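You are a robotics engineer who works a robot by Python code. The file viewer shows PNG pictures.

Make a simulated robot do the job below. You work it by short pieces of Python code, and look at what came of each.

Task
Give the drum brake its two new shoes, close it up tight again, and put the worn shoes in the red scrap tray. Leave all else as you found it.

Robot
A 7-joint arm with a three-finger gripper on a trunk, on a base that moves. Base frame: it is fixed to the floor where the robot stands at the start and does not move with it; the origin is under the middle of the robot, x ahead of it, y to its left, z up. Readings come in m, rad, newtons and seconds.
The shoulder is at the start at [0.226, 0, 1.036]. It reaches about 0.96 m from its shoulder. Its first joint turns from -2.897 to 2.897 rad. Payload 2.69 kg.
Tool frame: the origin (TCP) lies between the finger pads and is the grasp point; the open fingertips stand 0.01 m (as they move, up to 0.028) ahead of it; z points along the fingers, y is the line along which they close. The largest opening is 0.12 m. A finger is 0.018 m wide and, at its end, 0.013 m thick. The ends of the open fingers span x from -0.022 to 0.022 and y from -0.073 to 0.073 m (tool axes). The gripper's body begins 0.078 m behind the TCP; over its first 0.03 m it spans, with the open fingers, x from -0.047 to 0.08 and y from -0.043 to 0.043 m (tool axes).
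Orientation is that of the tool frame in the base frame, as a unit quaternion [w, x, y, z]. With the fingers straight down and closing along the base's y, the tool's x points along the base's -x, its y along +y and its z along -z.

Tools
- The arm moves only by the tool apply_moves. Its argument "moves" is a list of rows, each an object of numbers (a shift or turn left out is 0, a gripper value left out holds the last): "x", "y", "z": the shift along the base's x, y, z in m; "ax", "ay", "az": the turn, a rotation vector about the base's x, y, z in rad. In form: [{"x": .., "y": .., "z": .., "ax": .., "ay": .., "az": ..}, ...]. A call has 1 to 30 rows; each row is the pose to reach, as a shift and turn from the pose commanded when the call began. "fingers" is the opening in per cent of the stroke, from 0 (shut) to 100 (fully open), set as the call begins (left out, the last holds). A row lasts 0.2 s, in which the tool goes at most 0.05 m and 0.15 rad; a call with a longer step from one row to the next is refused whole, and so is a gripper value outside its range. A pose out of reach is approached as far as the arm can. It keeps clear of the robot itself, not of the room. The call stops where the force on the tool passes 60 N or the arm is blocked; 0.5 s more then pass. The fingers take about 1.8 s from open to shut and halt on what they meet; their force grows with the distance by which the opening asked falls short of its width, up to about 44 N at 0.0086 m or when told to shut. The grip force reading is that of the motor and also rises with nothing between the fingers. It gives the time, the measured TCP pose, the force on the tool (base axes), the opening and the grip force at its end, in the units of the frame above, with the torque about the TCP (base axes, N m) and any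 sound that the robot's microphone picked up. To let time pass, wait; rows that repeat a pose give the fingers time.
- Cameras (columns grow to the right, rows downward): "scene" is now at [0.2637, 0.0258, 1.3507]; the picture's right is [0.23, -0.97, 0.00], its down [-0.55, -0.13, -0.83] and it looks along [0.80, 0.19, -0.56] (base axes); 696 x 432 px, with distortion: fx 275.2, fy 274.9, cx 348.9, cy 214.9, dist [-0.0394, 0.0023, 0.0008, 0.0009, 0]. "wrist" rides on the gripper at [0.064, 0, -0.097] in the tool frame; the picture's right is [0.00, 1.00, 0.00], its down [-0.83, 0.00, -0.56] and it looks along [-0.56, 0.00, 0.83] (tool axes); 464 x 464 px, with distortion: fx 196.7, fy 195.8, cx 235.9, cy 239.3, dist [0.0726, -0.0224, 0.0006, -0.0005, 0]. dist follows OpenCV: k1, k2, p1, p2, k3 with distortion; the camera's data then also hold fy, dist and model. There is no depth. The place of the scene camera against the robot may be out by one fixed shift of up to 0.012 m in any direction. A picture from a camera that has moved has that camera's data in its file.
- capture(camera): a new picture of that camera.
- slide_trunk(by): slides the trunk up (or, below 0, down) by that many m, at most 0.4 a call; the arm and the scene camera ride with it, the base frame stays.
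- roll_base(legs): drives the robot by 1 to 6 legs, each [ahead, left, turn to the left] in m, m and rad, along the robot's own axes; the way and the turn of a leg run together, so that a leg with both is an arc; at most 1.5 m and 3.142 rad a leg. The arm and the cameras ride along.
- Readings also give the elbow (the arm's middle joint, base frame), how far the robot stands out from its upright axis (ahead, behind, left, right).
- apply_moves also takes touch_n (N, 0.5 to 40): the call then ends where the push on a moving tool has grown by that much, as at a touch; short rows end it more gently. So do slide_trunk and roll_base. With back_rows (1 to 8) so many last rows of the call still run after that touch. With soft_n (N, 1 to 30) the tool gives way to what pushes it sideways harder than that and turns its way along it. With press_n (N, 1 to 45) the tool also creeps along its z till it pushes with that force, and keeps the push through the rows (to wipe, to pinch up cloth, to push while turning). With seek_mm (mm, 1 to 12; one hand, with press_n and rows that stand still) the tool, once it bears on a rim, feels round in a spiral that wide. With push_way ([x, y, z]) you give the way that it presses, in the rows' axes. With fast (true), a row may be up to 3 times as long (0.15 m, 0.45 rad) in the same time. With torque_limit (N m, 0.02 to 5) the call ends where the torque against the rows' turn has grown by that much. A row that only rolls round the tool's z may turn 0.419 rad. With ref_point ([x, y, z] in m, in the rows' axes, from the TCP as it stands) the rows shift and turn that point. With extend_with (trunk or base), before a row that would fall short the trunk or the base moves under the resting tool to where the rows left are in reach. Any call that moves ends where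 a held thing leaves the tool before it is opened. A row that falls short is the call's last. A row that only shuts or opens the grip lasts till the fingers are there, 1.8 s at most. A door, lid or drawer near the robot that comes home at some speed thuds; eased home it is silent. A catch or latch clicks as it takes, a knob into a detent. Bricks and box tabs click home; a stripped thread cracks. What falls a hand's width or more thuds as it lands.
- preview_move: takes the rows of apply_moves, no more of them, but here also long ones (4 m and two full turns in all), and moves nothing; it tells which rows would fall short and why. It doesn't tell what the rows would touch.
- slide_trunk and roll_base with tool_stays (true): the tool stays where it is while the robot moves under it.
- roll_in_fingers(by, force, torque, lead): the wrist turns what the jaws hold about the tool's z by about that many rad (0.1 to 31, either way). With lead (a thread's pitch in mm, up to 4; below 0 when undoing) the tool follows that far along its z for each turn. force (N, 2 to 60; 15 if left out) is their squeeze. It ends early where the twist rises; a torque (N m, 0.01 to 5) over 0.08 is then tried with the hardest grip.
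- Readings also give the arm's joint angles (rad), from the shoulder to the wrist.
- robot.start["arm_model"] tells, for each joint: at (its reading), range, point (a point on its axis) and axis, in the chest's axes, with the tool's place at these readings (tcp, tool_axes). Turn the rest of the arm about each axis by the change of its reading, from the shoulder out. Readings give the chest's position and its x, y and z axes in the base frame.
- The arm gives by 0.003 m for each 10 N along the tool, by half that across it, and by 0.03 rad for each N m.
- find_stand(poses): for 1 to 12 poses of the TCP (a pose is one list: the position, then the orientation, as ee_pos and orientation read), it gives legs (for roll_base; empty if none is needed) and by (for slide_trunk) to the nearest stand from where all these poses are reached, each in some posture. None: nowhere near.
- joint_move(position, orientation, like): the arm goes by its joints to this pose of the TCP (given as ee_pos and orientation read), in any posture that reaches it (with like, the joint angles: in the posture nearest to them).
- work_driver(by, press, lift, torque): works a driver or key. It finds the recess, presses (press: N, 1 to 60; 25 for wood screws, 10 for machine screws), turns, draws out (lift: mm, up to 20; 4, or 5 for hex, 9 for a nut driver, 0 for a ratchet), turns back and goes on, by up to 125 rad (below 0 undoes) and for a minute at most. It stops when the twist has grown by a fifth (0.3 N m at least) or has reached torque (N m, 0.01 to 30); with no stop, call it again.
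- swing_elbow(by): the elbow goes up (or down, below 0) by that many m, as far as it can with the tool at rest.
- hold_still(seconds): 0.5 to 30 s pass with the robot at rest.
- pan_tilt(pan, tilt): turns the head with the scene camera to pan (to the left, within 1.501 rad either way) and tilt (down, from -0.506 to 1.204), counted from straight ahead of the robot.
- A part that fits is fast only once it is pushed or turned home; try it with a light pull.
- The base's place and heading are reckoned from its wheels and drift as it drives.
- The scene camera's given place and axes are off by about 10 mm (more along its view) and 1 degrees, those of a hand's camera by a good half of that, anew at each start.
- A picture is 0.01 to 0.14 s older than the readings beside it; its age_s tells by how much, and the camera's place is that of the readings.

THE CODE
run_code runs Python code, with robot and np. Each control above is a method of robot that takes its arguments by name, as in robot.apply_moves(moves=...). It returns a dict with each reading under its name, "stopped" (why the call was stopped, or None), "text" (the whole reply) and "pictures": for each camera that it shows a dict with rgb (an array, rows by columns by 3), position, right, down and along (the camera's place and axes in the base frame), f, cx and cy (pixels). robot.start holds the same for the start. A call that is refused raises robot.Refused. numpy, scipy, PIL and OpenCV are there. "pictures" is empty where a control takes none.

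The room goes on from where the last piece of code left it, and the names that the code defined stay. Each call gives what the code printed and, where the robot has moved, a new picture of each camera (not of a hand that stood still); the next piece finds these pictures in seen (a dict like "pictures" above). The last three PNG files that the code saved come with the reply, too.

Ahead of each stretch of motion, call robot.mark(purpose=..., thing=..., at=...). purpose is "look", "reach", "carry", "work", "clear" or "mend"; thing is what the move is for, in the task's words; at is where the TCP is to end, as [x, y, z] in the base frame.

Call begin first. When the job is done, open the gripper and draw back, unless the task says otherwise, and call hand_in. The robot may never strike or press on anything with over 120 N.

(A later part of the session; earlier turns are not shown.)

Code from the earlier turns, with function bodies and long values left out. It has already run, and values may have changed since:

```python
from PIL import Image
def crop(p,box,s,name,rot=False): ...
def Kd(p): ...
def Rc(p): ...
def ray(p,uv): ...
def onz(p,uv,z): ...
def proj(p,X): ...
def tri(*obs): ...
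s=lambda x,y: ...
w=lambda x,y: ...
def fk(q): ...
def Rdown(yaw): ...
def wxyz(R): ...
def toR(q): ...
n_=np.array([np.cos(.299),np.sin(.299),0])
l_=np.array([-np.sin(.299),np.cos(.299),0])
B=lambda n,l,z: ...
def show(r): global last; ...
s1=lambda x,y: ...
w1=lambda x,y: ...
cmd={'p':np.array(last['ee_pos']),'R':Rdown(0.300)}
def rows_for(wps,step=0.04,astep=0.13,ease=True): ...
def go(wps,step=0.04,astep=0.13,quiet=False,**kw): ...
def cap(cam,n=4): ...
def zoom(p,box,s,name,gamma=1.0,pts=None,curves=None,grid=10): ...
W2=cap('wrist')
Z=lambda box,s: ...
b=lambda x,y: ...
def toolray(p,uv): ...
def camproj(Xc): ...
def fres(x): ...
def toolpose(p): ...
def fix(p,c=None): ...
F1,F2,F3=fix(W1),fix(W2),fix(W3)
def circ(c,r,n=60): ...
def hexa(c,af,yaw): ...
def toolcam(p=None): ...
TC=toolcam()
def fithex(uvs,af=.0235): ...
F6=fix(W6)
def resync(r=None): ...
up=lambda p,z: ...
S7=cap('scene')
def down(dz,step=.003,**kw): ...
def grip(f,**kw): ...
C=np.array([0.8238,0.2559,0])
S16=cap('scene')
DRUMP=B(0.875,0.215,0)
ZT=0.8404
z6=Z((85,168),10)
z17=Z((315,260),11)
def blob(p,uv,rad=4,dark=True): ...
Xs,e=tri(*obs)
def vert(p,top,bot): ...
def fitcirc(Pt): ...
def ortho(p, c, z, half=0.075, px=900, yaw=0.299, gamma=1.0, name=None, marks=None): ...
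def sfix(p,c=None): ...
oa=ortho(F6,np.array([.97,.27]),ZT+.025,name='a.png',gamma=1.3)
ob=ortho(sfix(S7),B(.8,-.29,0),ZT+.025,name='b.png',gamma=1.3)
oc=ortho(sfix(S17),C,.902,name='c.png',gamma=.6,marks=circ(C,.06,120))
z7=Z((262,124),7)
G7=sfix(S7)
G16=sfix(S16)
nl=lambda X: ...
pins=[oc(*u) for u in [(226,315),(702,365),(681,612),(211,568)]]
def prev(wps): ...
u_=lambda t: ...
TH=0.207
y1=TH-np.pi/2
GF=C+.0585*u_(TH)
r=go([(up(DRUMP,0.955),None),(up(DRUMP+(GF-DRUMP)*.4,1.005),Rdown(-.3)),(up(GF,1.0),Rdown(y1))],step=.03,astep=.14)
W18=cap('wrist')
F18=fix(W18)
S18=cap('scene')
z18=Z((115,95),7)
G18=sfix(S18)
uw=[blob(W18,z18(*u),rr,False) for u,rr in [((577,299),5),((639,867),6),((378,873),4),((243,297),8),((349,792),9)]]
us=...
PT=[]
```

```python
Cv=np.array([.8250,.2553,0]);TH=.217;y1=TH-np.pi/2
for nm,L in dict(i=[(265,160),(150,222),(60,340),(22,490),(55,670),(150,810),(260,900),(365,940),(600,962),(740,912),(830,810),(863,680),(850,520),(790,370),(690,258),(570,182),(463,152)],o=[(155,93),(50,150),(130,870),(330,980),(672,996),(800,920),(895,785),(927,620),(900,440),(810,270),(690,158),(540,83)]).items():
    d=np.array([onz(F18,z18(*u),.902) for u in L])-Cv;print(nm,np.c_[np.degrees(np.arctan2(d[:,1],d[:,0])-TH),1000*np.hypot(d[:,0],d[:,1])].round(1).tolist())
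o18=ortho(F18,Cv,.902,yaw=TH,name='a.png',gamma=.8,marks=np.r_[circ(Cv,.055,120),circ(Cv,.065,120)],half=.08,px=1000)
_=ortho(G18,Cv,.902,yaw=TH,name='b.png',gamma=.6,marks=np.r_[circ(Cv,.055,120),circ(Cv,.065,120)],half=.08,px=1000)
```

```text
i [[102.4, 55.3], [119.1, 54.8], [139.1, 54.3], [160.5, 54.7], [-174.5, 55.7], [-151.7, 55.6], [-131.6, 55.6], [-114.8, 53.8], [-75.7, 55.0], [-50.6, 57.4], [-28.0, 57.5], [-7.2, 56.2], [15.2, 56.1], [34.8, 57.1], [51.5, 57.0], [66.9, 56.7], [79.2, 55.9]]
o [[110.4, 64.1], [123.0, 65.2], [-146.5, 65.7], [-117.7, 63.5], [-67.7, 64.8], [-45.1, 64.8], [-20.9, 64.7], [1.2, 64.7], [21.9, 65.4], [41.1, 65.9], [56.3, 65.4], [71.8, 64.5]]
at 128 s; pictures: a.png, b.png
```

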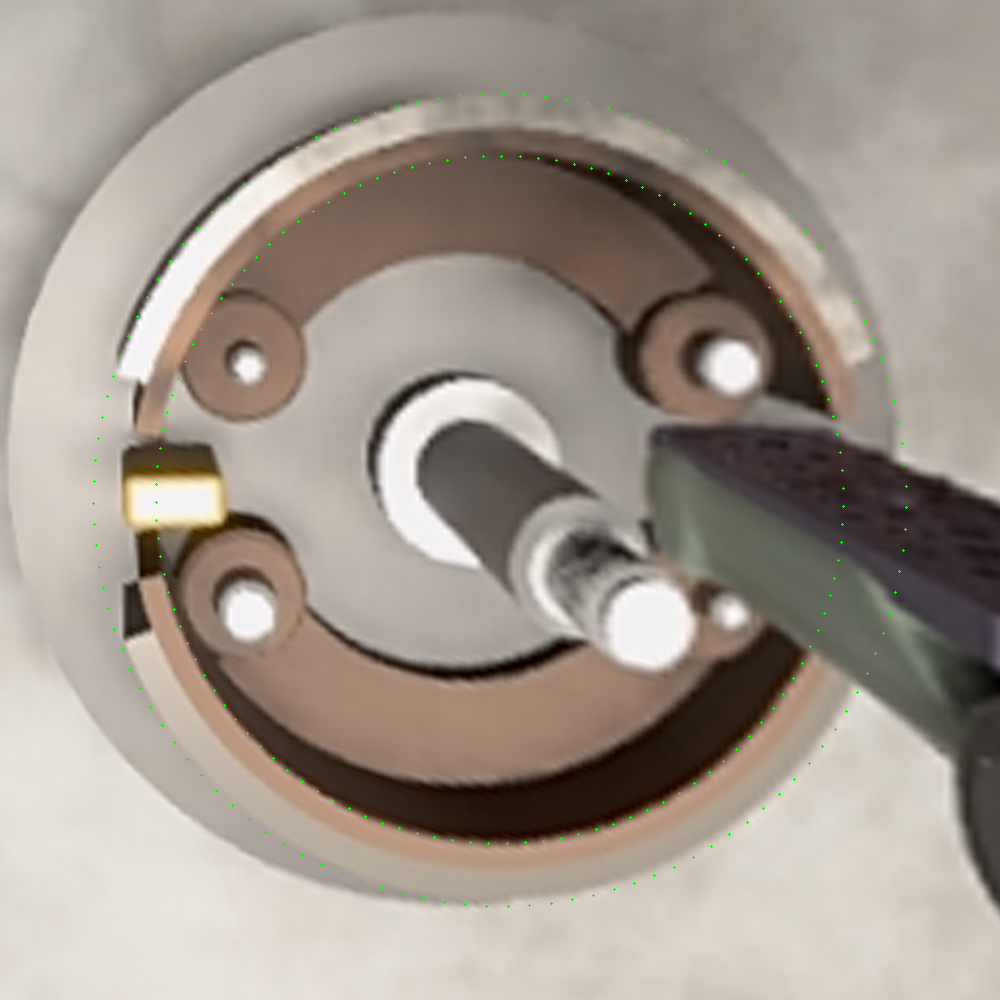

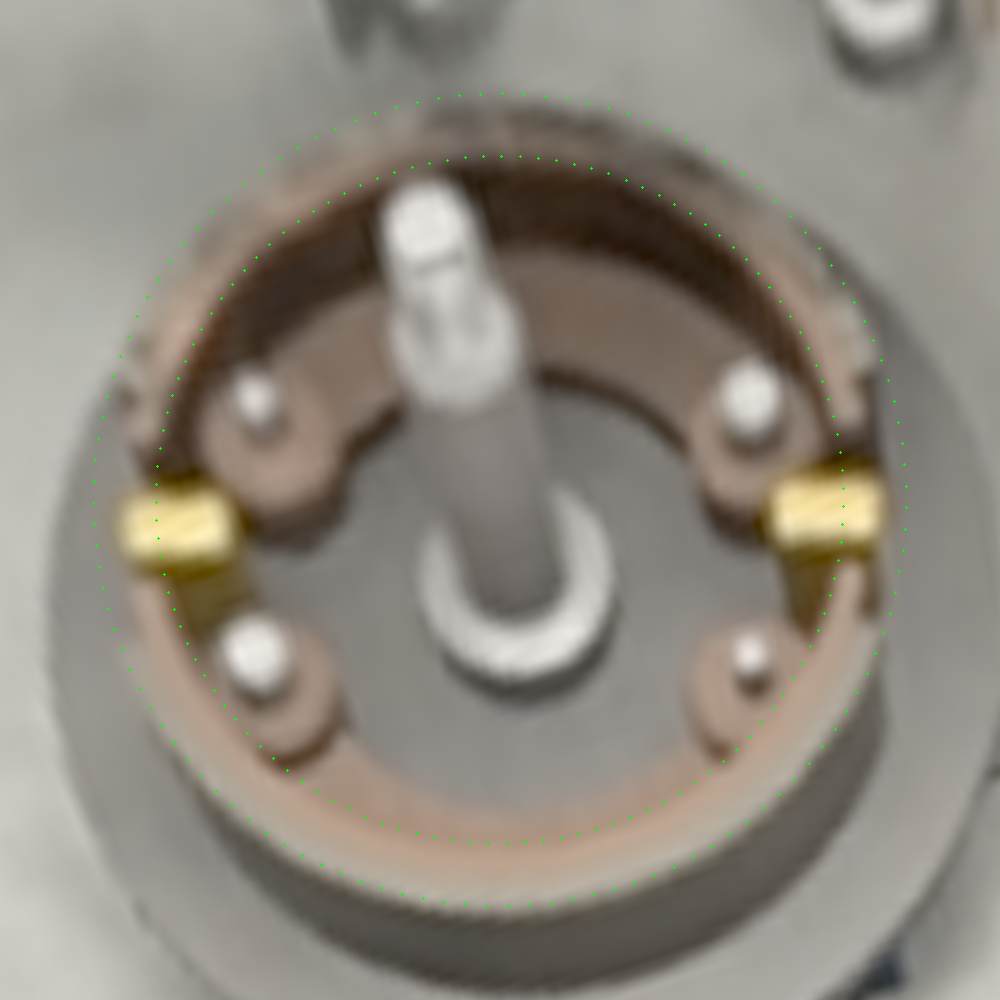

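```python
C2=np.array([.8243,.2556,0]);GF=C2+.060*u_(TH)+[-.0003,.001,0]
r=go([(up(GF,0.94),Rdown(y1+.004))],step=.015,fingers=18)
W19=cap('wrist');F19=fix(W19);print(toolpose(W19)[0])
zoom(F19,(115,115,295,295),6,'a.png',.7,pts=proj(F19,PT))
```

```text
{'stopped': None, 'ee_pos': [0.8836, 0.2701, 0.9404], 'orientation': [-0.003, 0.626, 0.78, 0.0], 'contact_force': [-0.5, 0.1, -0.2], 'moment': [-0.01, 0.0, 0.01], 'finger_gap': 0.0217, 'gripper_force': 0.1, 'joint angles': [0.89, 1.888, -1.395, 1.981, -1.206, 1.597, -0.361], 'elbow': [0.8003, -0.0786, 1.1547], 'trunk travel left (down, up)': [-0.612, 0.001]}
   ["joints allow a turn about the tool's z of: [3.491, -2.618]"]
  err [0.001  0.0006 0.0004] [ 0.0037  0.0047 -0.0028]
[0.8841 0.2694 0.9402]
at 129 s; pictures: scene, wrist, a.png
```

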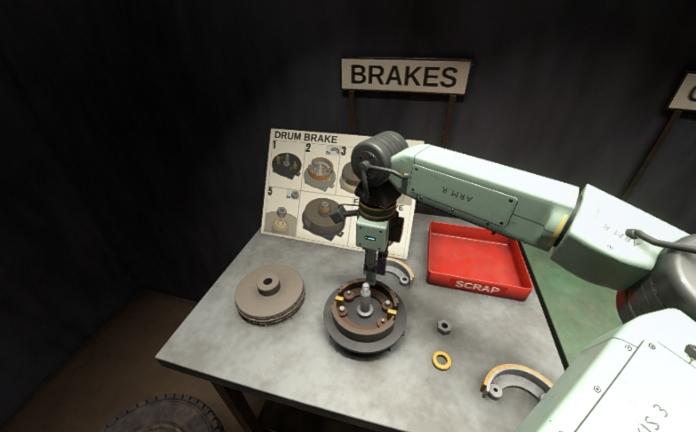

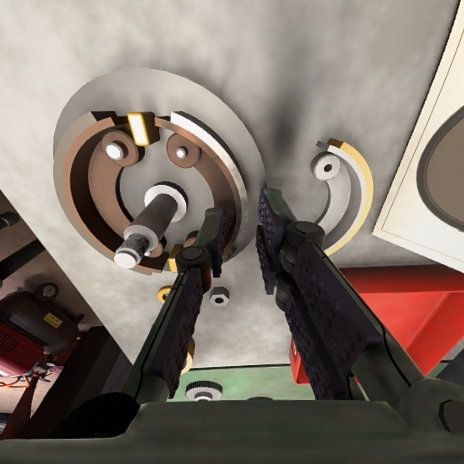

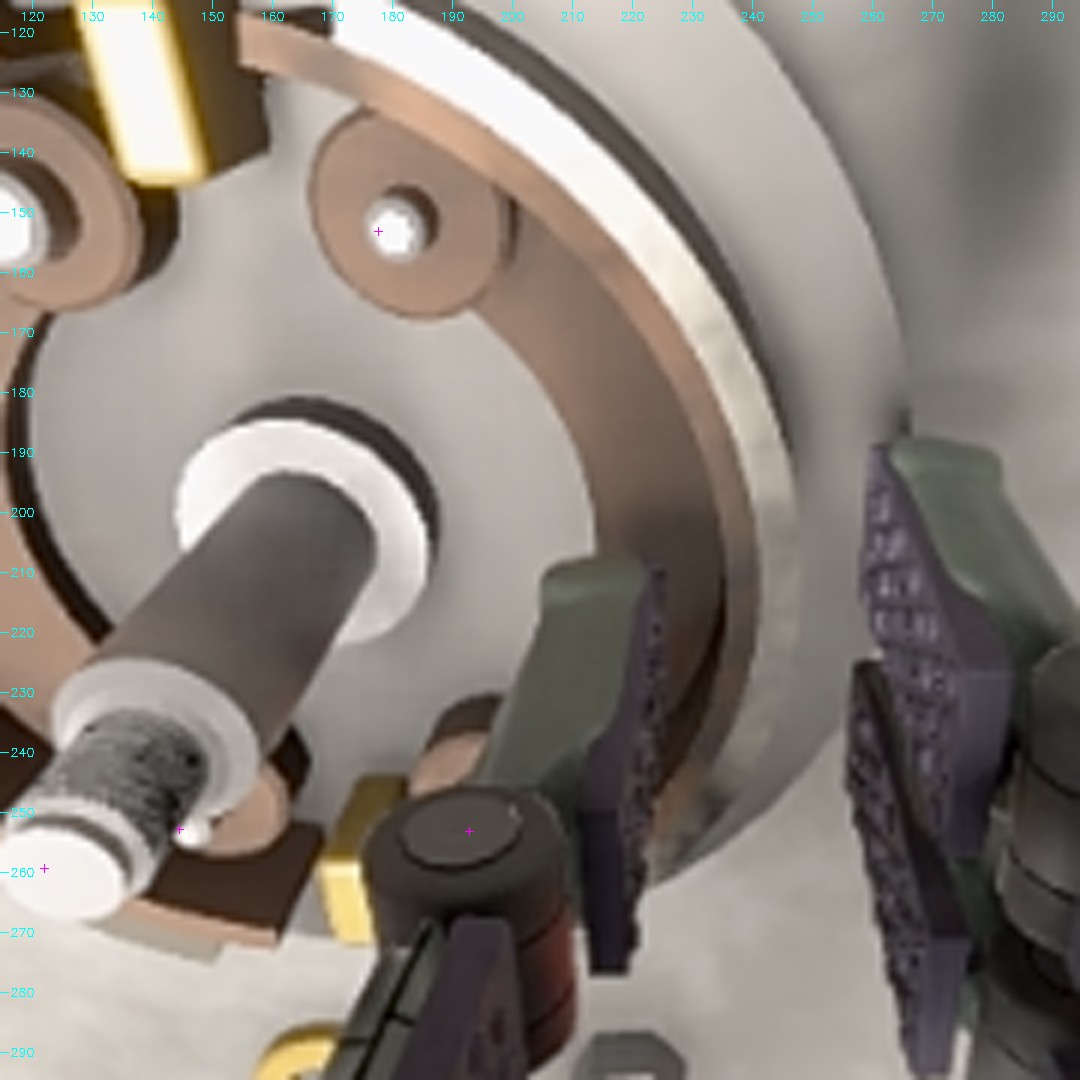

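```python
r=down(0.0235,step=.005,touch_n=4)
W20=cap('wrist');print(toolpose(W20)[0])
if r['stopped'] is None:
    r=grip(0)
    GFc=(cmd['p'].copy(),cmd['R']);GFq=list(r['joint angles'])
W21=cap('wrist');print(toolpose(W21)[0])
zoom(W20,(75,110,285,305),5,'a.png',.7);zoom(W21,(75,110,285,305),5,'b.png',.7)
```

```text
{'stopped': None, 'ee_pos': [0.8824, 0.2697, 0.9175], 'orientation': [-0.003, 0.626, 0.78, 0.0], 'contact_force': [0.1, -0.3, -0.1], 'moment': [0.02, -0.02, 0.03], 'finger_gap': 0.0217, 'gripper_force': 0.1, 'joint angles': [0.89, 1.862, -1.438, 2.005, -1.248, 1.564, -0.351], 'elbow': [0.8033, -0.0832, 1.1424], 'trunk travel left (down, up)': [-0.612, 0.001]}
   ["joints allow a turn about the tool's z of: [3.491, -2.618]"]
[0.883  0.2693 0.9169]
{'stopped': None, 'ee_pos': [0.8827, 0.2696, 0.9175], 'orientation': [-0.003, 0.625, 0.781, 0.0], 'contact_force': [1.6, 0.0, -0.6], 'moment': [0.02, 0.02, 0.06], 'finger_gap': 0.0093, 'gripper_force': 40.4, 'joint angles': [0.89, 1.862, -1.438, 2.005, -1.248, 1.564, -0.353], 'elbow': [0.8033, -0.0832, 1.1424], 'trunk travel left (down, up)': [-0.612, 0.001]}
   ['mean force: [0.59, 0.19, 0.19]', "joints allow a turn about the tool's z of: [3.491, -2.618]"]
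[0.8833 0.2691 0.9168]
at 132 s; pictures: scene, wrist, a.png, b.png
```

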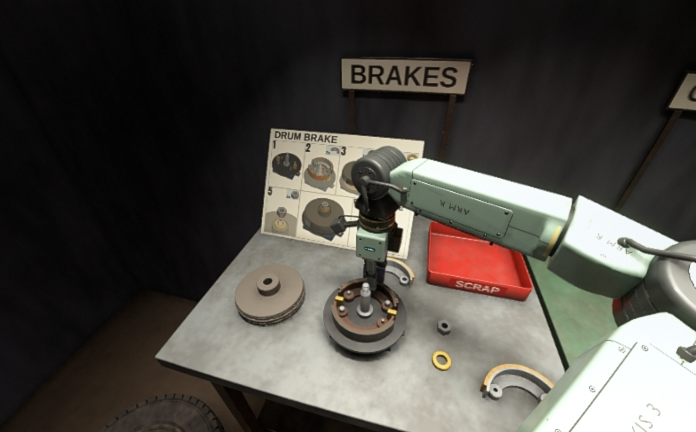

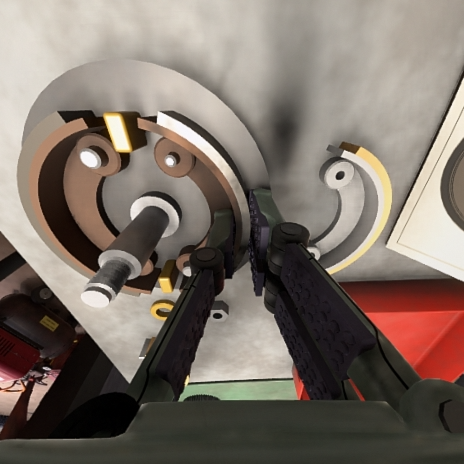

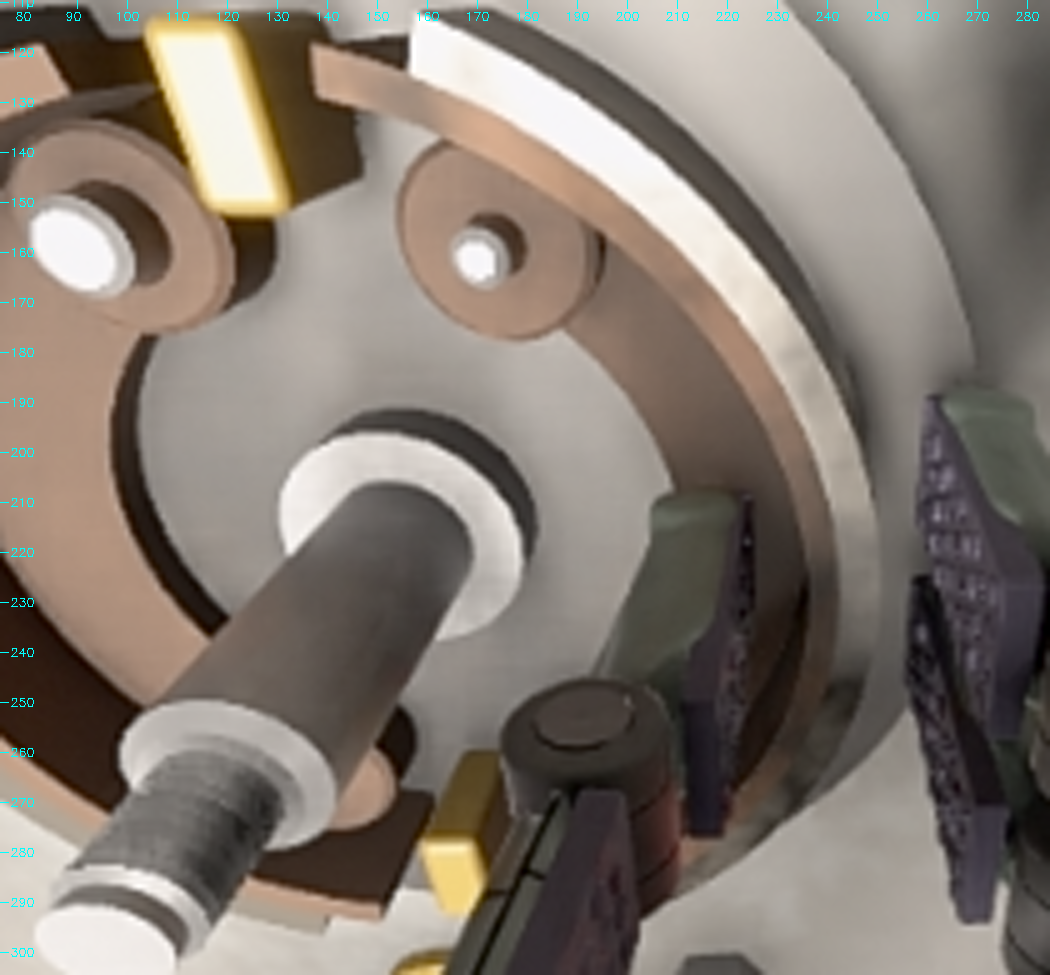

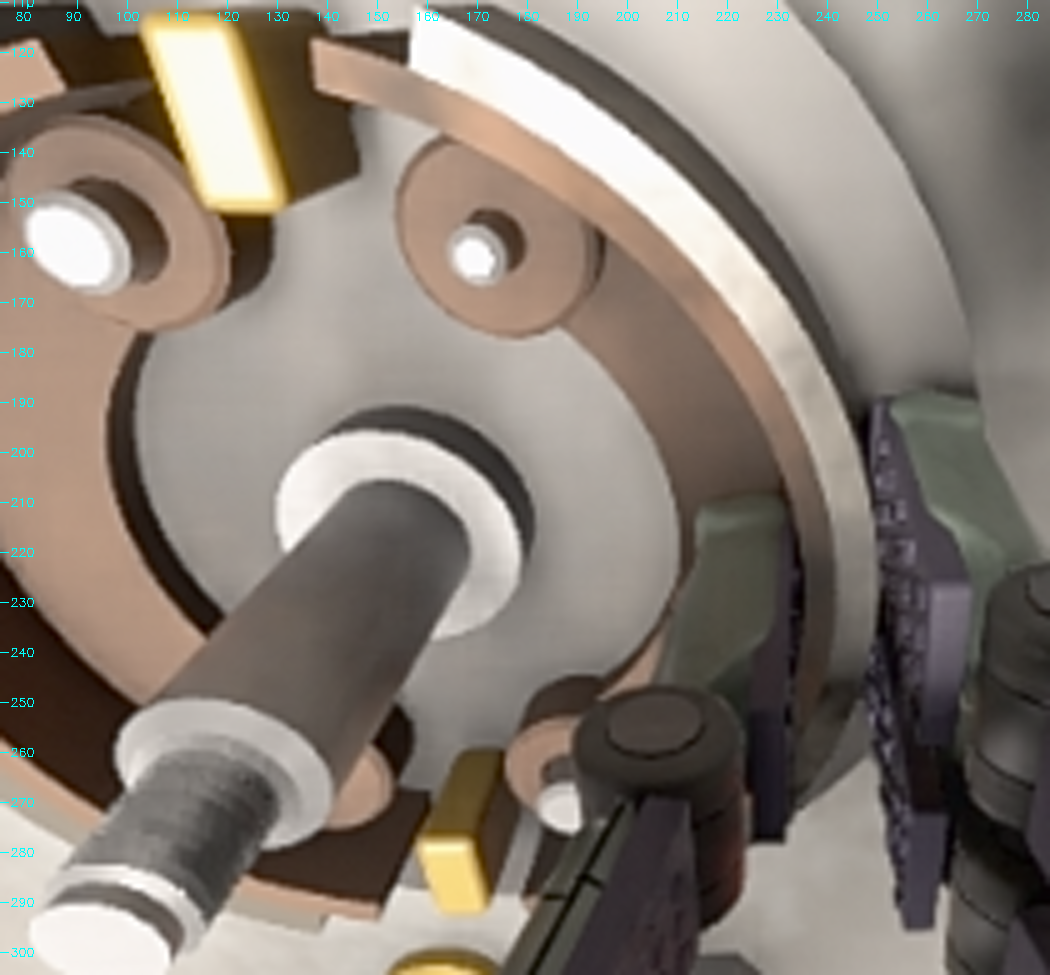

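```python
robot.mark(purpose='carry',thing='far worn shoe',at=list(up(GF,0.945)))
r=down(-0.028,step=.005,touch_n=15)
W22=cap('wrist');S22=cap('scene');print(toolpose(W22)[0]);q22=list(r['joint angles'])
zoom(W22,(75,110,285,305),5,'a.png',.7);zoom(S22,(315,245,415,345),10,'c.png',.7)
```

```text
{'stopped': None, 'ee_pos': [0.8833, 0.2697, 0.9456], 'orientation': [-0.002, 0.626, 0.78, 0.0], 'contact_force': [0.4, 0.1, -0.2], 'moment': [0.0, -0.02, 0.01], 'finger_gap': 0.0093, 'gripper_force': 43.9, 'joint angles': [0.894, 1.894, -1.386, 1.974, -1.199, 1.604, -0.367], 'elbow': [0.7976, -0.0821, 1.1533], 'trunk travel left (down, up)': [-0.612, 0.001]}
   ["joints allow a turn about the tool's z of: [3.491, -2.618]"]
[0.8833 0.2684 0.9453]
at 133 s; pictures: scene, wrist, a.png, c.png
```

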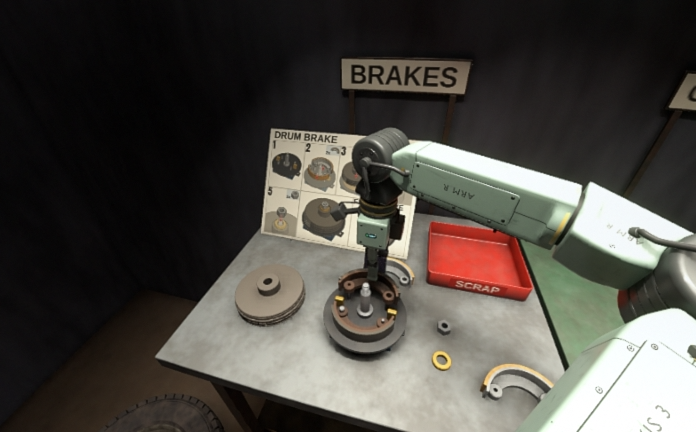

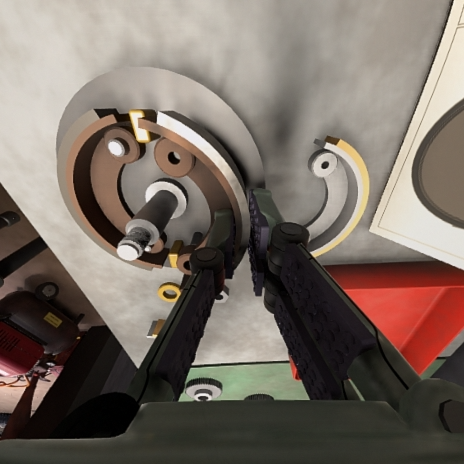

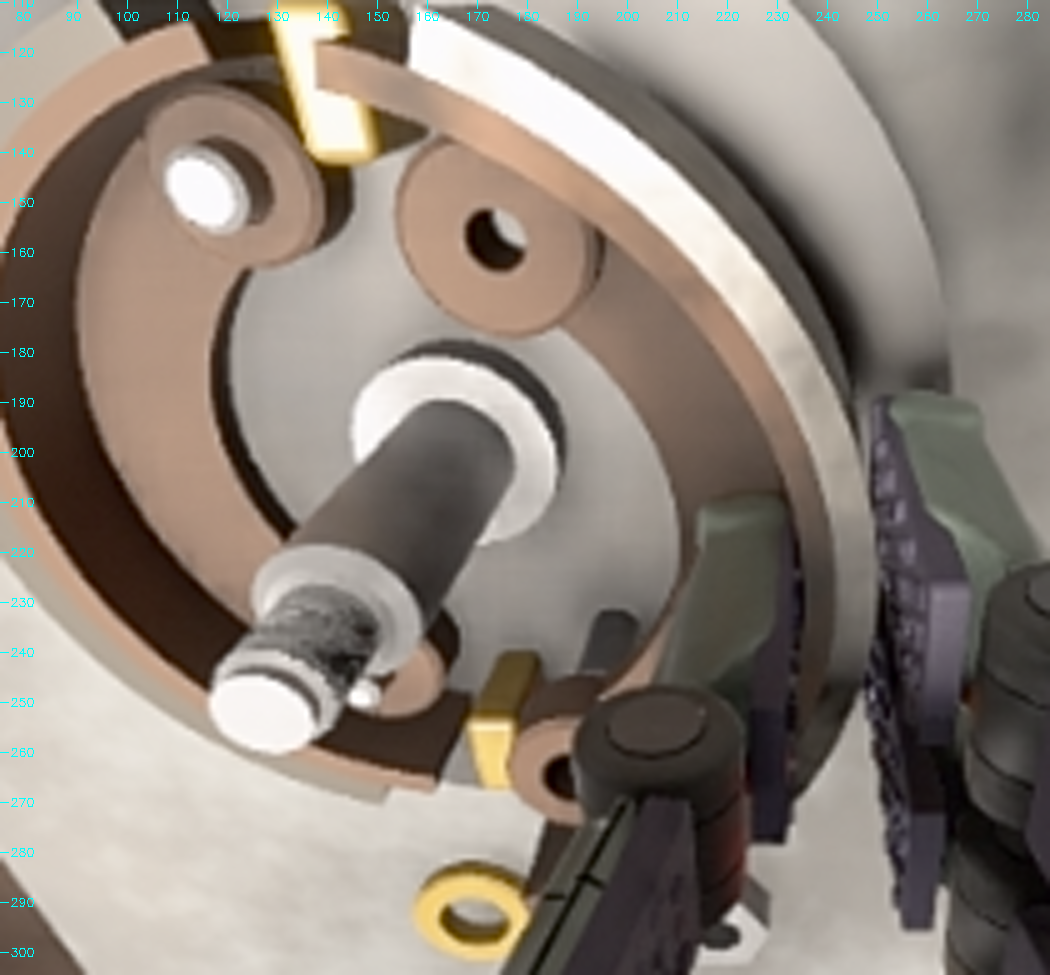

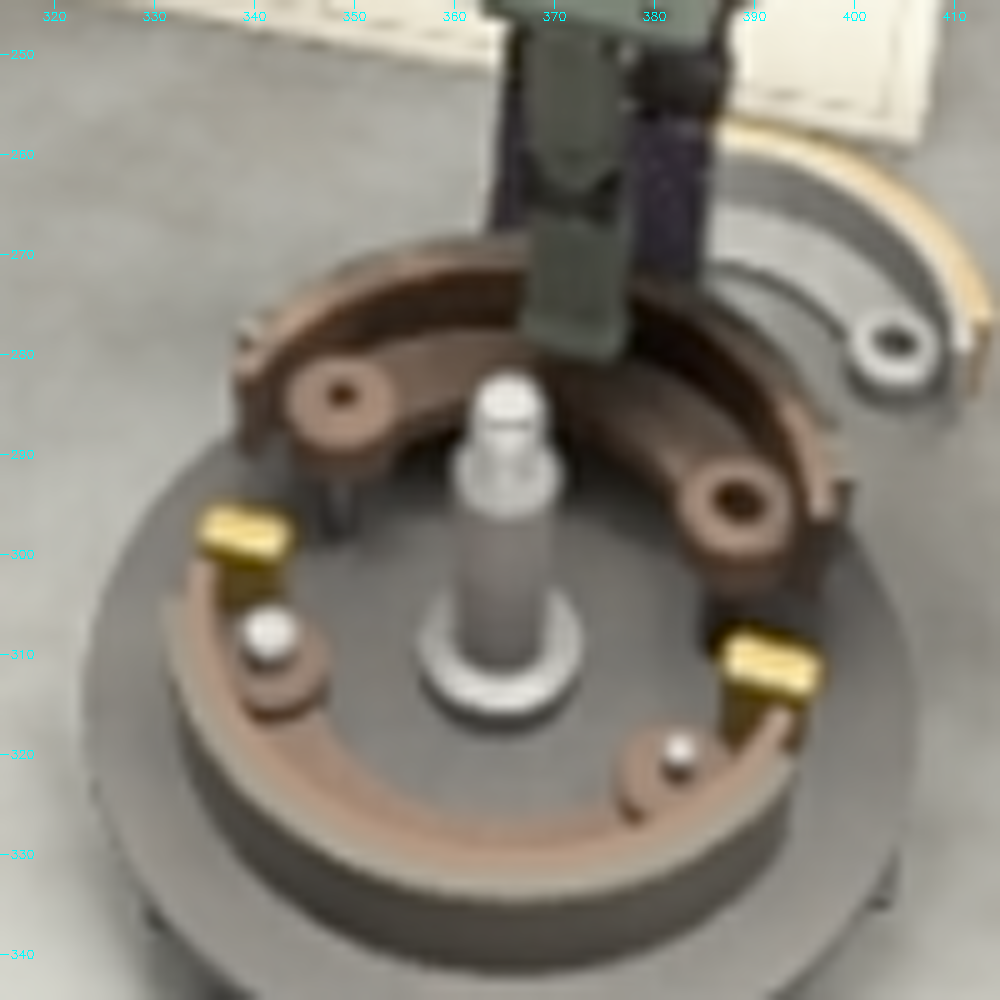

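```python
print('tray',[nl(onz(G16,u,ZT)) for u in [(427,283),(524,300.5)]])
WP1=B(.958,-.268,0);yb=.299-np.pi/2
robot.mark(purpose='carry',thing='far worn shoe',at=list(up(WP1,0.8825)))
r=go([(up(GF+.012*n_,0.965),None),(up(GF+(WP1-GF)*.8,0.95),Rdown(yb)),(up(WP1,.92),None),(up(WP1,.891),None)],step=.032)
r=down(0.016,step=.002,touch_n=3)
W23=cap('wrist');print(toolpose(W23)[0])
# new shoe A from the pictures taken on the way
HA=[]
for p in (W19,W20,W21,W22):
    q=fix(p);u=blob(p,proj(q,Xs)[0],6);print(onz(q,u,ZT+.013))
cA=np.array([.939,.262,0])
_=ortho(fix(W22),cA,ZT+.025,yaw=.15,name='a.png',gamma=1.3,marks=np.r_[circ(cA,.0555,120),circ(cA,.065,120)],half=.08,px=1000)
_=ortho(F6,cA,ZT+.025,yaw=.15,name='b.png',gamma=1.3,marks=np.r_[circ(cA,.0555,120),circ(cA,.065,120)],half=.08,px=1000)
def shoe_from(s,bg):
    s=np.array(s)[:2];bg=np.array(bg)[:2];d=s-bg;th=np.arctan2(d[1],d[0])-np.pi/2
    return np.r_[(s+bg)/2,0]-.0446*np.cos(1.099)*u_(th),th,np.linalg.norm(d)
print(shoe_from(onz(F6,z6(826,743),ZT+.013),onz(F6,z6(350,277),ZT+.013)),shoe_from(onz(F2,blob(W2,b(707,702),3),ZT+.013),onz(F2,blob(W2,b(868,722),4),ZT+.013)))
```

```text
tray [array([ 0.9989, -0.1225,  0.8404]), array([ 0.9972, -0.3344,  0.8404])]
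{'stopped': None, 'ee_pos': [0.9939, 0.0265, 0.8911], 'orientation': [-0.001, 0.594, 0.804, -0.002], 'contact_force': [-0.2, 1.1, -0.4], 'moment': [0.02, 0.01, -0.02], 'finger_gap': 0.0093, 'gripper_force': 43.6, 'joint angles': [1.306, 1.714, -1.452, 1.777, -1.407, 1.66, -1.079], 'elbow': [0.7207, -0.203, 1.0865], 'trunk travel left (down, up)': [-0.612, 0.001]}
   ["joints allow a turn about the tool's z of: [4.189, -1.92]"]
  err [-0.0005  0.0004  0.0001] [-0.002   0.004  -0.0008]
{'stopped': "stopped in row 8: the force on the tool changed by as much as was asked; the commanded pose now lies on the row's line, as far along as the tool got", 'ee_pos': [0.9951, 0.0258, 0.8803], 'orientation': [-0.001, 0.594, 0.804, -0.002], 'contact_force': [0.8, -0.8, 0.6], 'moment': [0.07, 0.03, -0.01], 'finger_gap': 0.0093, 'gripper_force': 43.9, 'joint angles': [1.306, 1.7, -1.47, 1.78, -1.421, 1.646, -1.079], 'elbow': [0.7189, -0.2073, 1.0894], 'trunk travel left (down, up)': [-0.612, 0.001]}
   ["joints allow a turn about the tool's z of: [4.189, -1.92]", "stopped in row 8: the force on the tool changed by as much as was asked; the commanded pose now lies on the row's line, as far along as the tool got"]
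[0.9951 0.0255 0.8797]
[0.9535 0.3052 0.8534]
[0.9532 0.305  0.8534]
[0.9533 0.3049 0.8534]
[0.9519 0.305  0.8534]
(array([0.9386, 0.2624, 0.    ]), np.float64(0.14563173690920328), np.float64(0.07984603955955837)) (array([0.9391, 0.2628, 0.    ]), np.float64(0.14358541295824812), np.float64(0.08018285657651683))
at 138 s; pictures: scene, wrist, a.png, b.png
```

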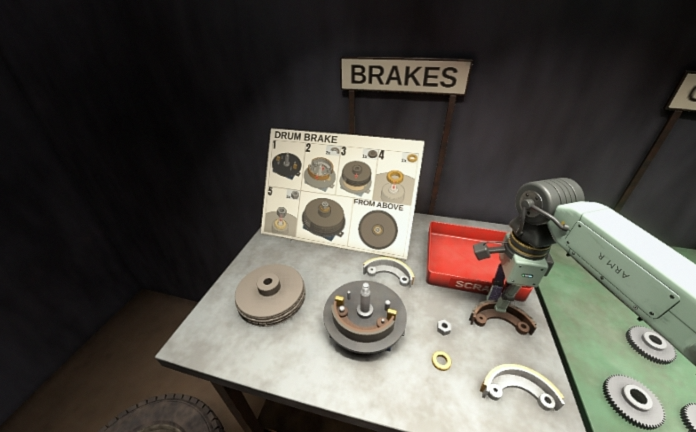

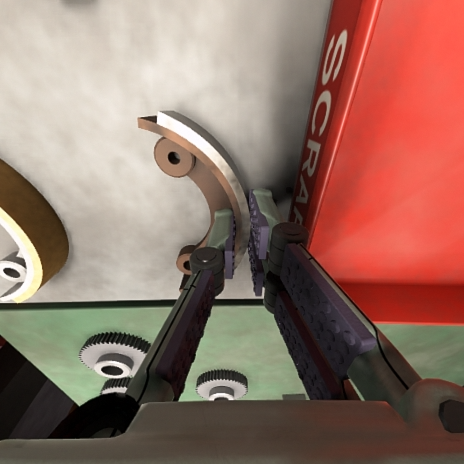

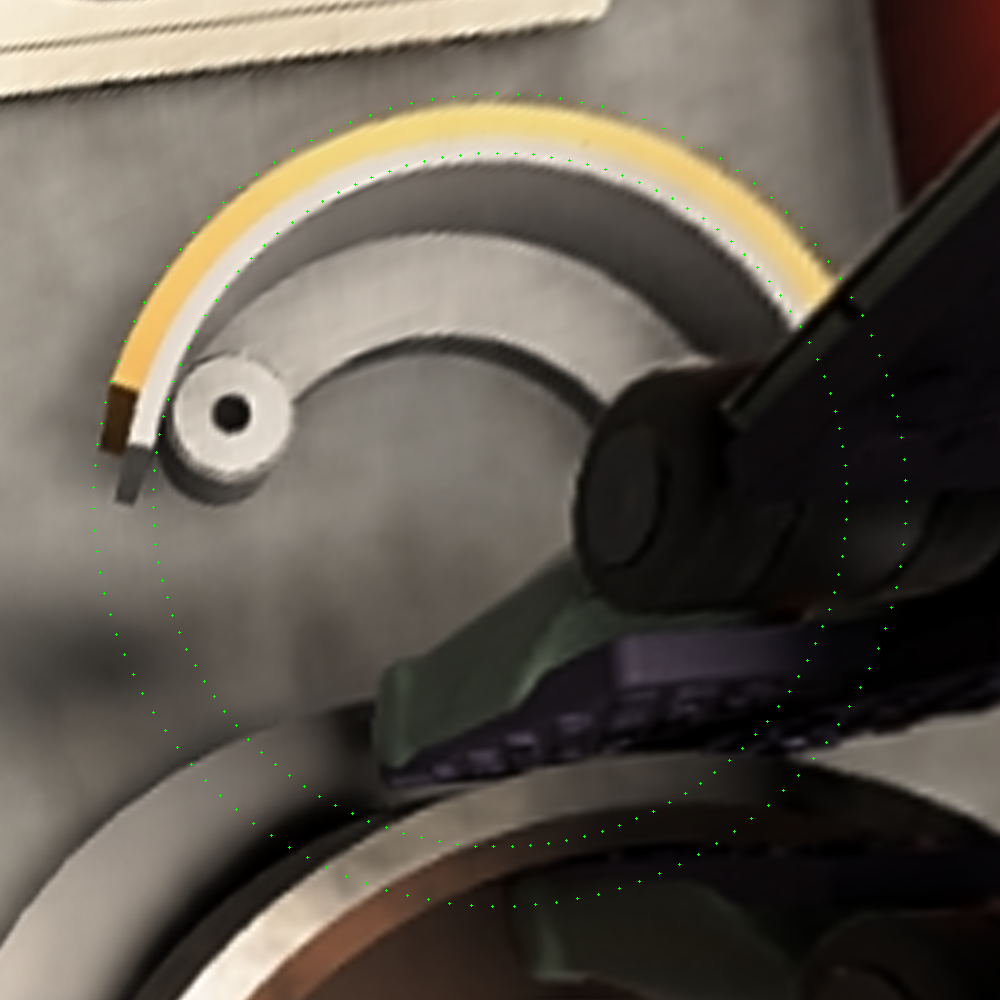

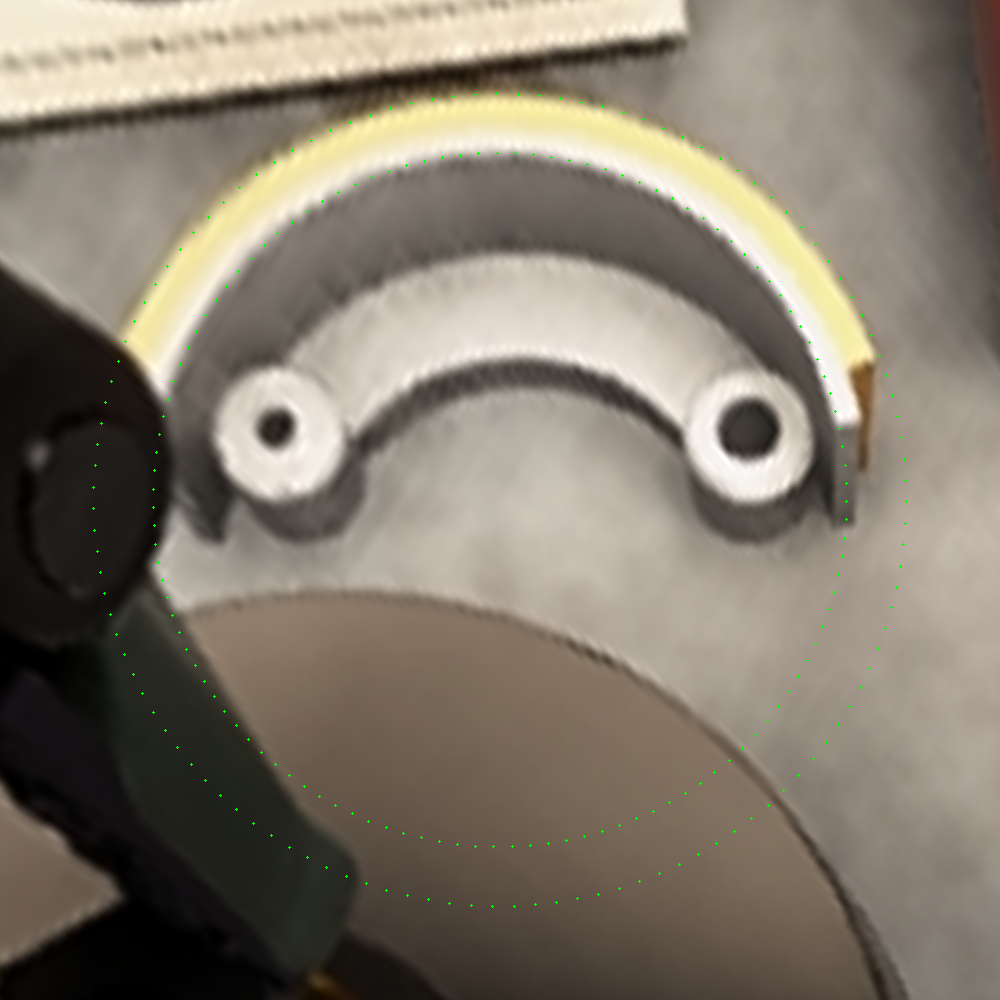

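```python
cmd['p'][2]=.8800
WG1=(cmd['p'].copy(),cmd['R'])
robot.mark(purpose='clear',thing='far worn shoe',at=list(up(WP1,0.93)))
grip(17)
cA=np.array([.939,.2626,0]);thA=.145;GA=cA+.0597*u_(thA)
robot.mark(purpose='reach',thing='first new shoe',at=list(up(GA,0.880)))
r=go([(up(WP1,0.94),None),(up(GA,0.94),Rdown(thA-np.pi/2+.003)),(up(GA,.90),None)],step=.032)
W24=cap('wrist');F24=fix(W24);print(toolpose(W24)[0])
hs22=np.array([75+497/5-.4,110+240/5-.4])
ZE=.0396-.013
print('ref hole in tool',onz(TC,hs22,ZE))
u=blob(W24,proj(F24,Xs)[0],8);print(u,onz(TC,u,ZE+.020))
zoom(W24,(115,100,295,290),5,'a.png',1.,pts=[u])
```

```text
{'stopped': None, 'ee_pos': [0.9947, 0.0266, 0.8805], 'orientation': [0.0, 0.594, 0.805, 0.001], 'contact_force': [-0.8, 0.7, 1.0], 'moment': [-0.01, 0.03, 0.01], 'finger_gap': 0.0209, 'gripper_force': 0.1, 'joint angles': [1.312, 1.698, -1.468, 1.789, -1.422, 1.641, -1.079], 'elbow': [0.7187, -0.2037, 1.0843], 'trunk travel left (down, up)': [-0.612, 0.001]}
   ['mean force: [0.07, -0.47, 0.12]', "joints allow a turn about the tool's z of: [4.189, -1.92]"]
{'stopped': None, 'ee_pos': [0.9975, 0.2715, 0.9002], 'orientation': [0.0, 0.655, 0.756, 0.001], 'contact_force': [0.8, -0.4, 0.5], 'moment': [0.0, -0.04, 0.03], 'finger_gap': 0.0209, 'gripper_force': 0.0, 'joint angles': [0.768, 1.791, -1.522, 1.63, -1.347, 1.604, -0.539], 'elbow': [0.8262, -0.0462, 1.1176], 'trunk travel left (down, up)': [-0.612, 0.001]}
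   ["joints allow a turn about the tool's z of: [3.665, -2.443]"]
  err [-0.0006  0.0003  0.0002] [ 0.0015 -0.0013 -0.0051]
[0.9987 0.2713 0.9003]
ref hole in tool [ 0.0397 -0.0382  0.0266]
[192.4967 156.8907] [ 0.0362 -0.0319  0.0466]
at 142 s; pictures: scene, wrist, a.png
```

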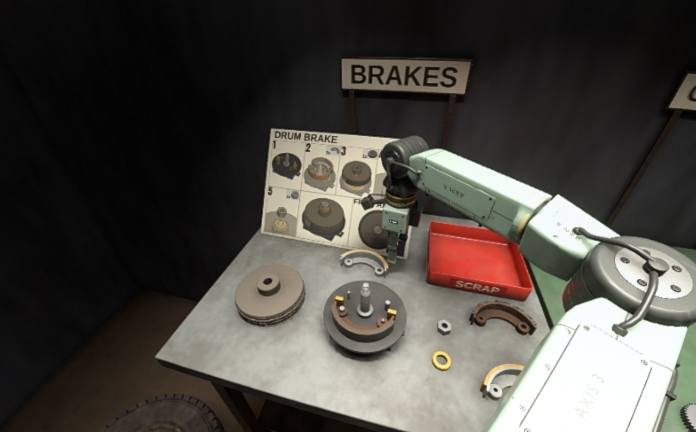

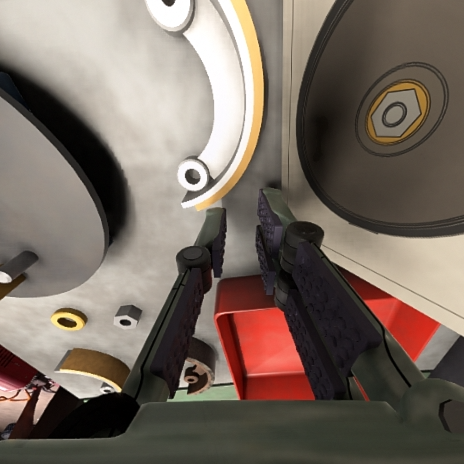

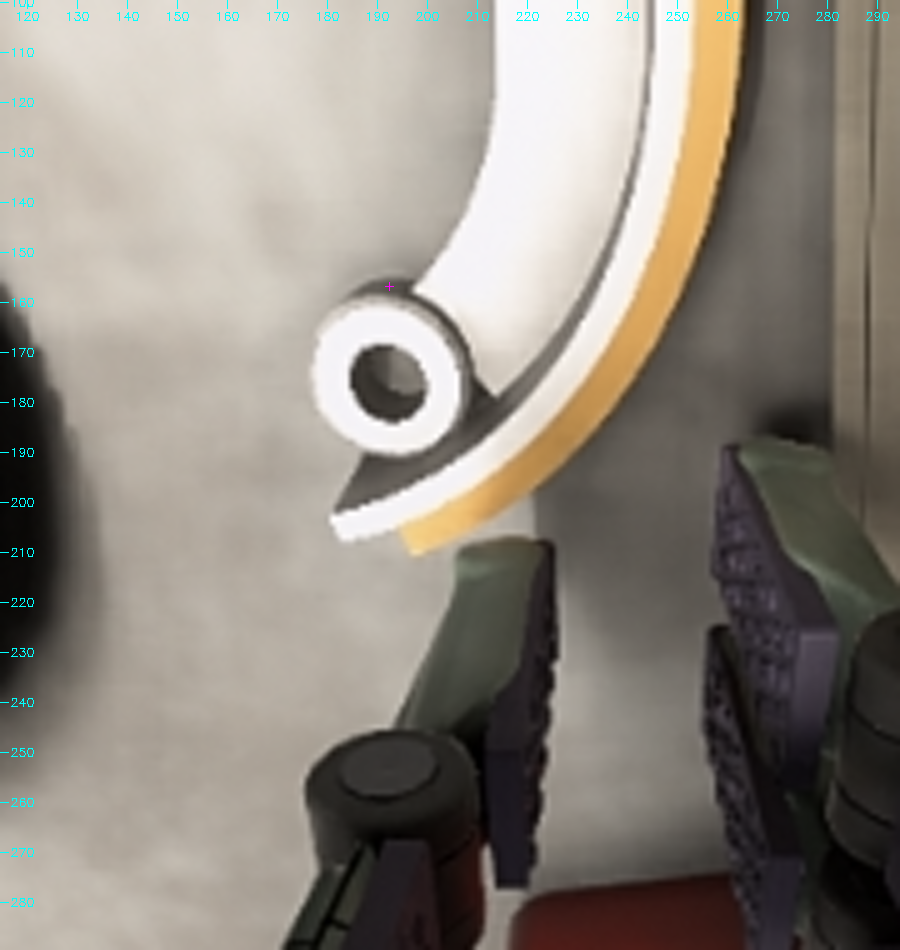

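```python
print(r['text'])
sv=dict(cmd);cmd['p'],cmd['R']=WG1[0].copy(),WG1[1]
rows,_,_=rows_for([(up(WP1,0.94),None),(up(GA,0.94),Rdown(thA-np.pi/2+.003)),(up(GA,.90),None)],.032);cmd.update(sv)
print([nl(WG1[0]+[q['x'],q['y'],q['z']]).round(3).tolist() for q in rows])
S24=cap('scene');G24=sfix(S24)
z24=Z((115,100),5)
print([onz(TC,z24(*u),.0348) for u in [(330,515),(343,542),(412,556)]])
zoom(W24,(130,0,300,220),5,'a.png',1.3);zoom(S24,(325,225,425,300),11,'b.png')
d=np.abs(S24['rgbf']-S22['rgbf']).mean(2);Image.fromarray(np.clip(d*4,0,255).astype(np.uint8)).resize((1392,864)).save('c.png')
```

```text
time: 141.7
ee_pos: [0.9975, 0.2715, 0.9002]
orientation: [0.0, 0.655, 0.756, 0.001]
contact_force: [0.8, -0.4, 0.5]
moment: [0.0, -0.04, 0.03]
finger_gap: 0.0209
gripper_force: 0.0
joint angles: [0.768, 1.791, -1.522, 1.63, -1.347, 1.604, -0.539]
elbow: [0.8262, -0.0462, 1.1176]
joints allow a turn about the tool's z of: [3.665, -2.443]
trunk travel left (down, up): [-0.612, 0.001]
robot x, y, heading: [0.2837, 0.0119, 0.302]
stands out: [0.812, 0.306, 0.306, 0.306]
chest position: [0.4026, 0.0477, 1.0351]
chest axes: [[0.9543, 0.2988, -0.0001], [-0.2988, 0.9543, 0.0], [0.0001, 0.0, 1.0]]
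head pan, tilt: [0.234, 0.6]
[[0.958, -0.268, 0.912], [0.96, -0.263, 0.938], [0.969, -0.235, 0.94], [0.979, -0.204, 0.94], [0.988, -0.174, 0.94], [0.997, -0.147, 0.94], [1.007, -0.117, 0.94], [1.017, -0.086, 0.94], [1.027, -0.056, 0.94], [1.034, -0.035, 0.93], [1.034, -0.035, 0.909], [1.034, -0.035, 0.9]]
[array([ 0.0095, -0.0413,  0.0348]), array([ 0.0055, -0.0402,  0.0348]), array([ 0.0034, -0.0309,  0.0348])]
at 142 s; pictures: a.png, b.png, c.png
```

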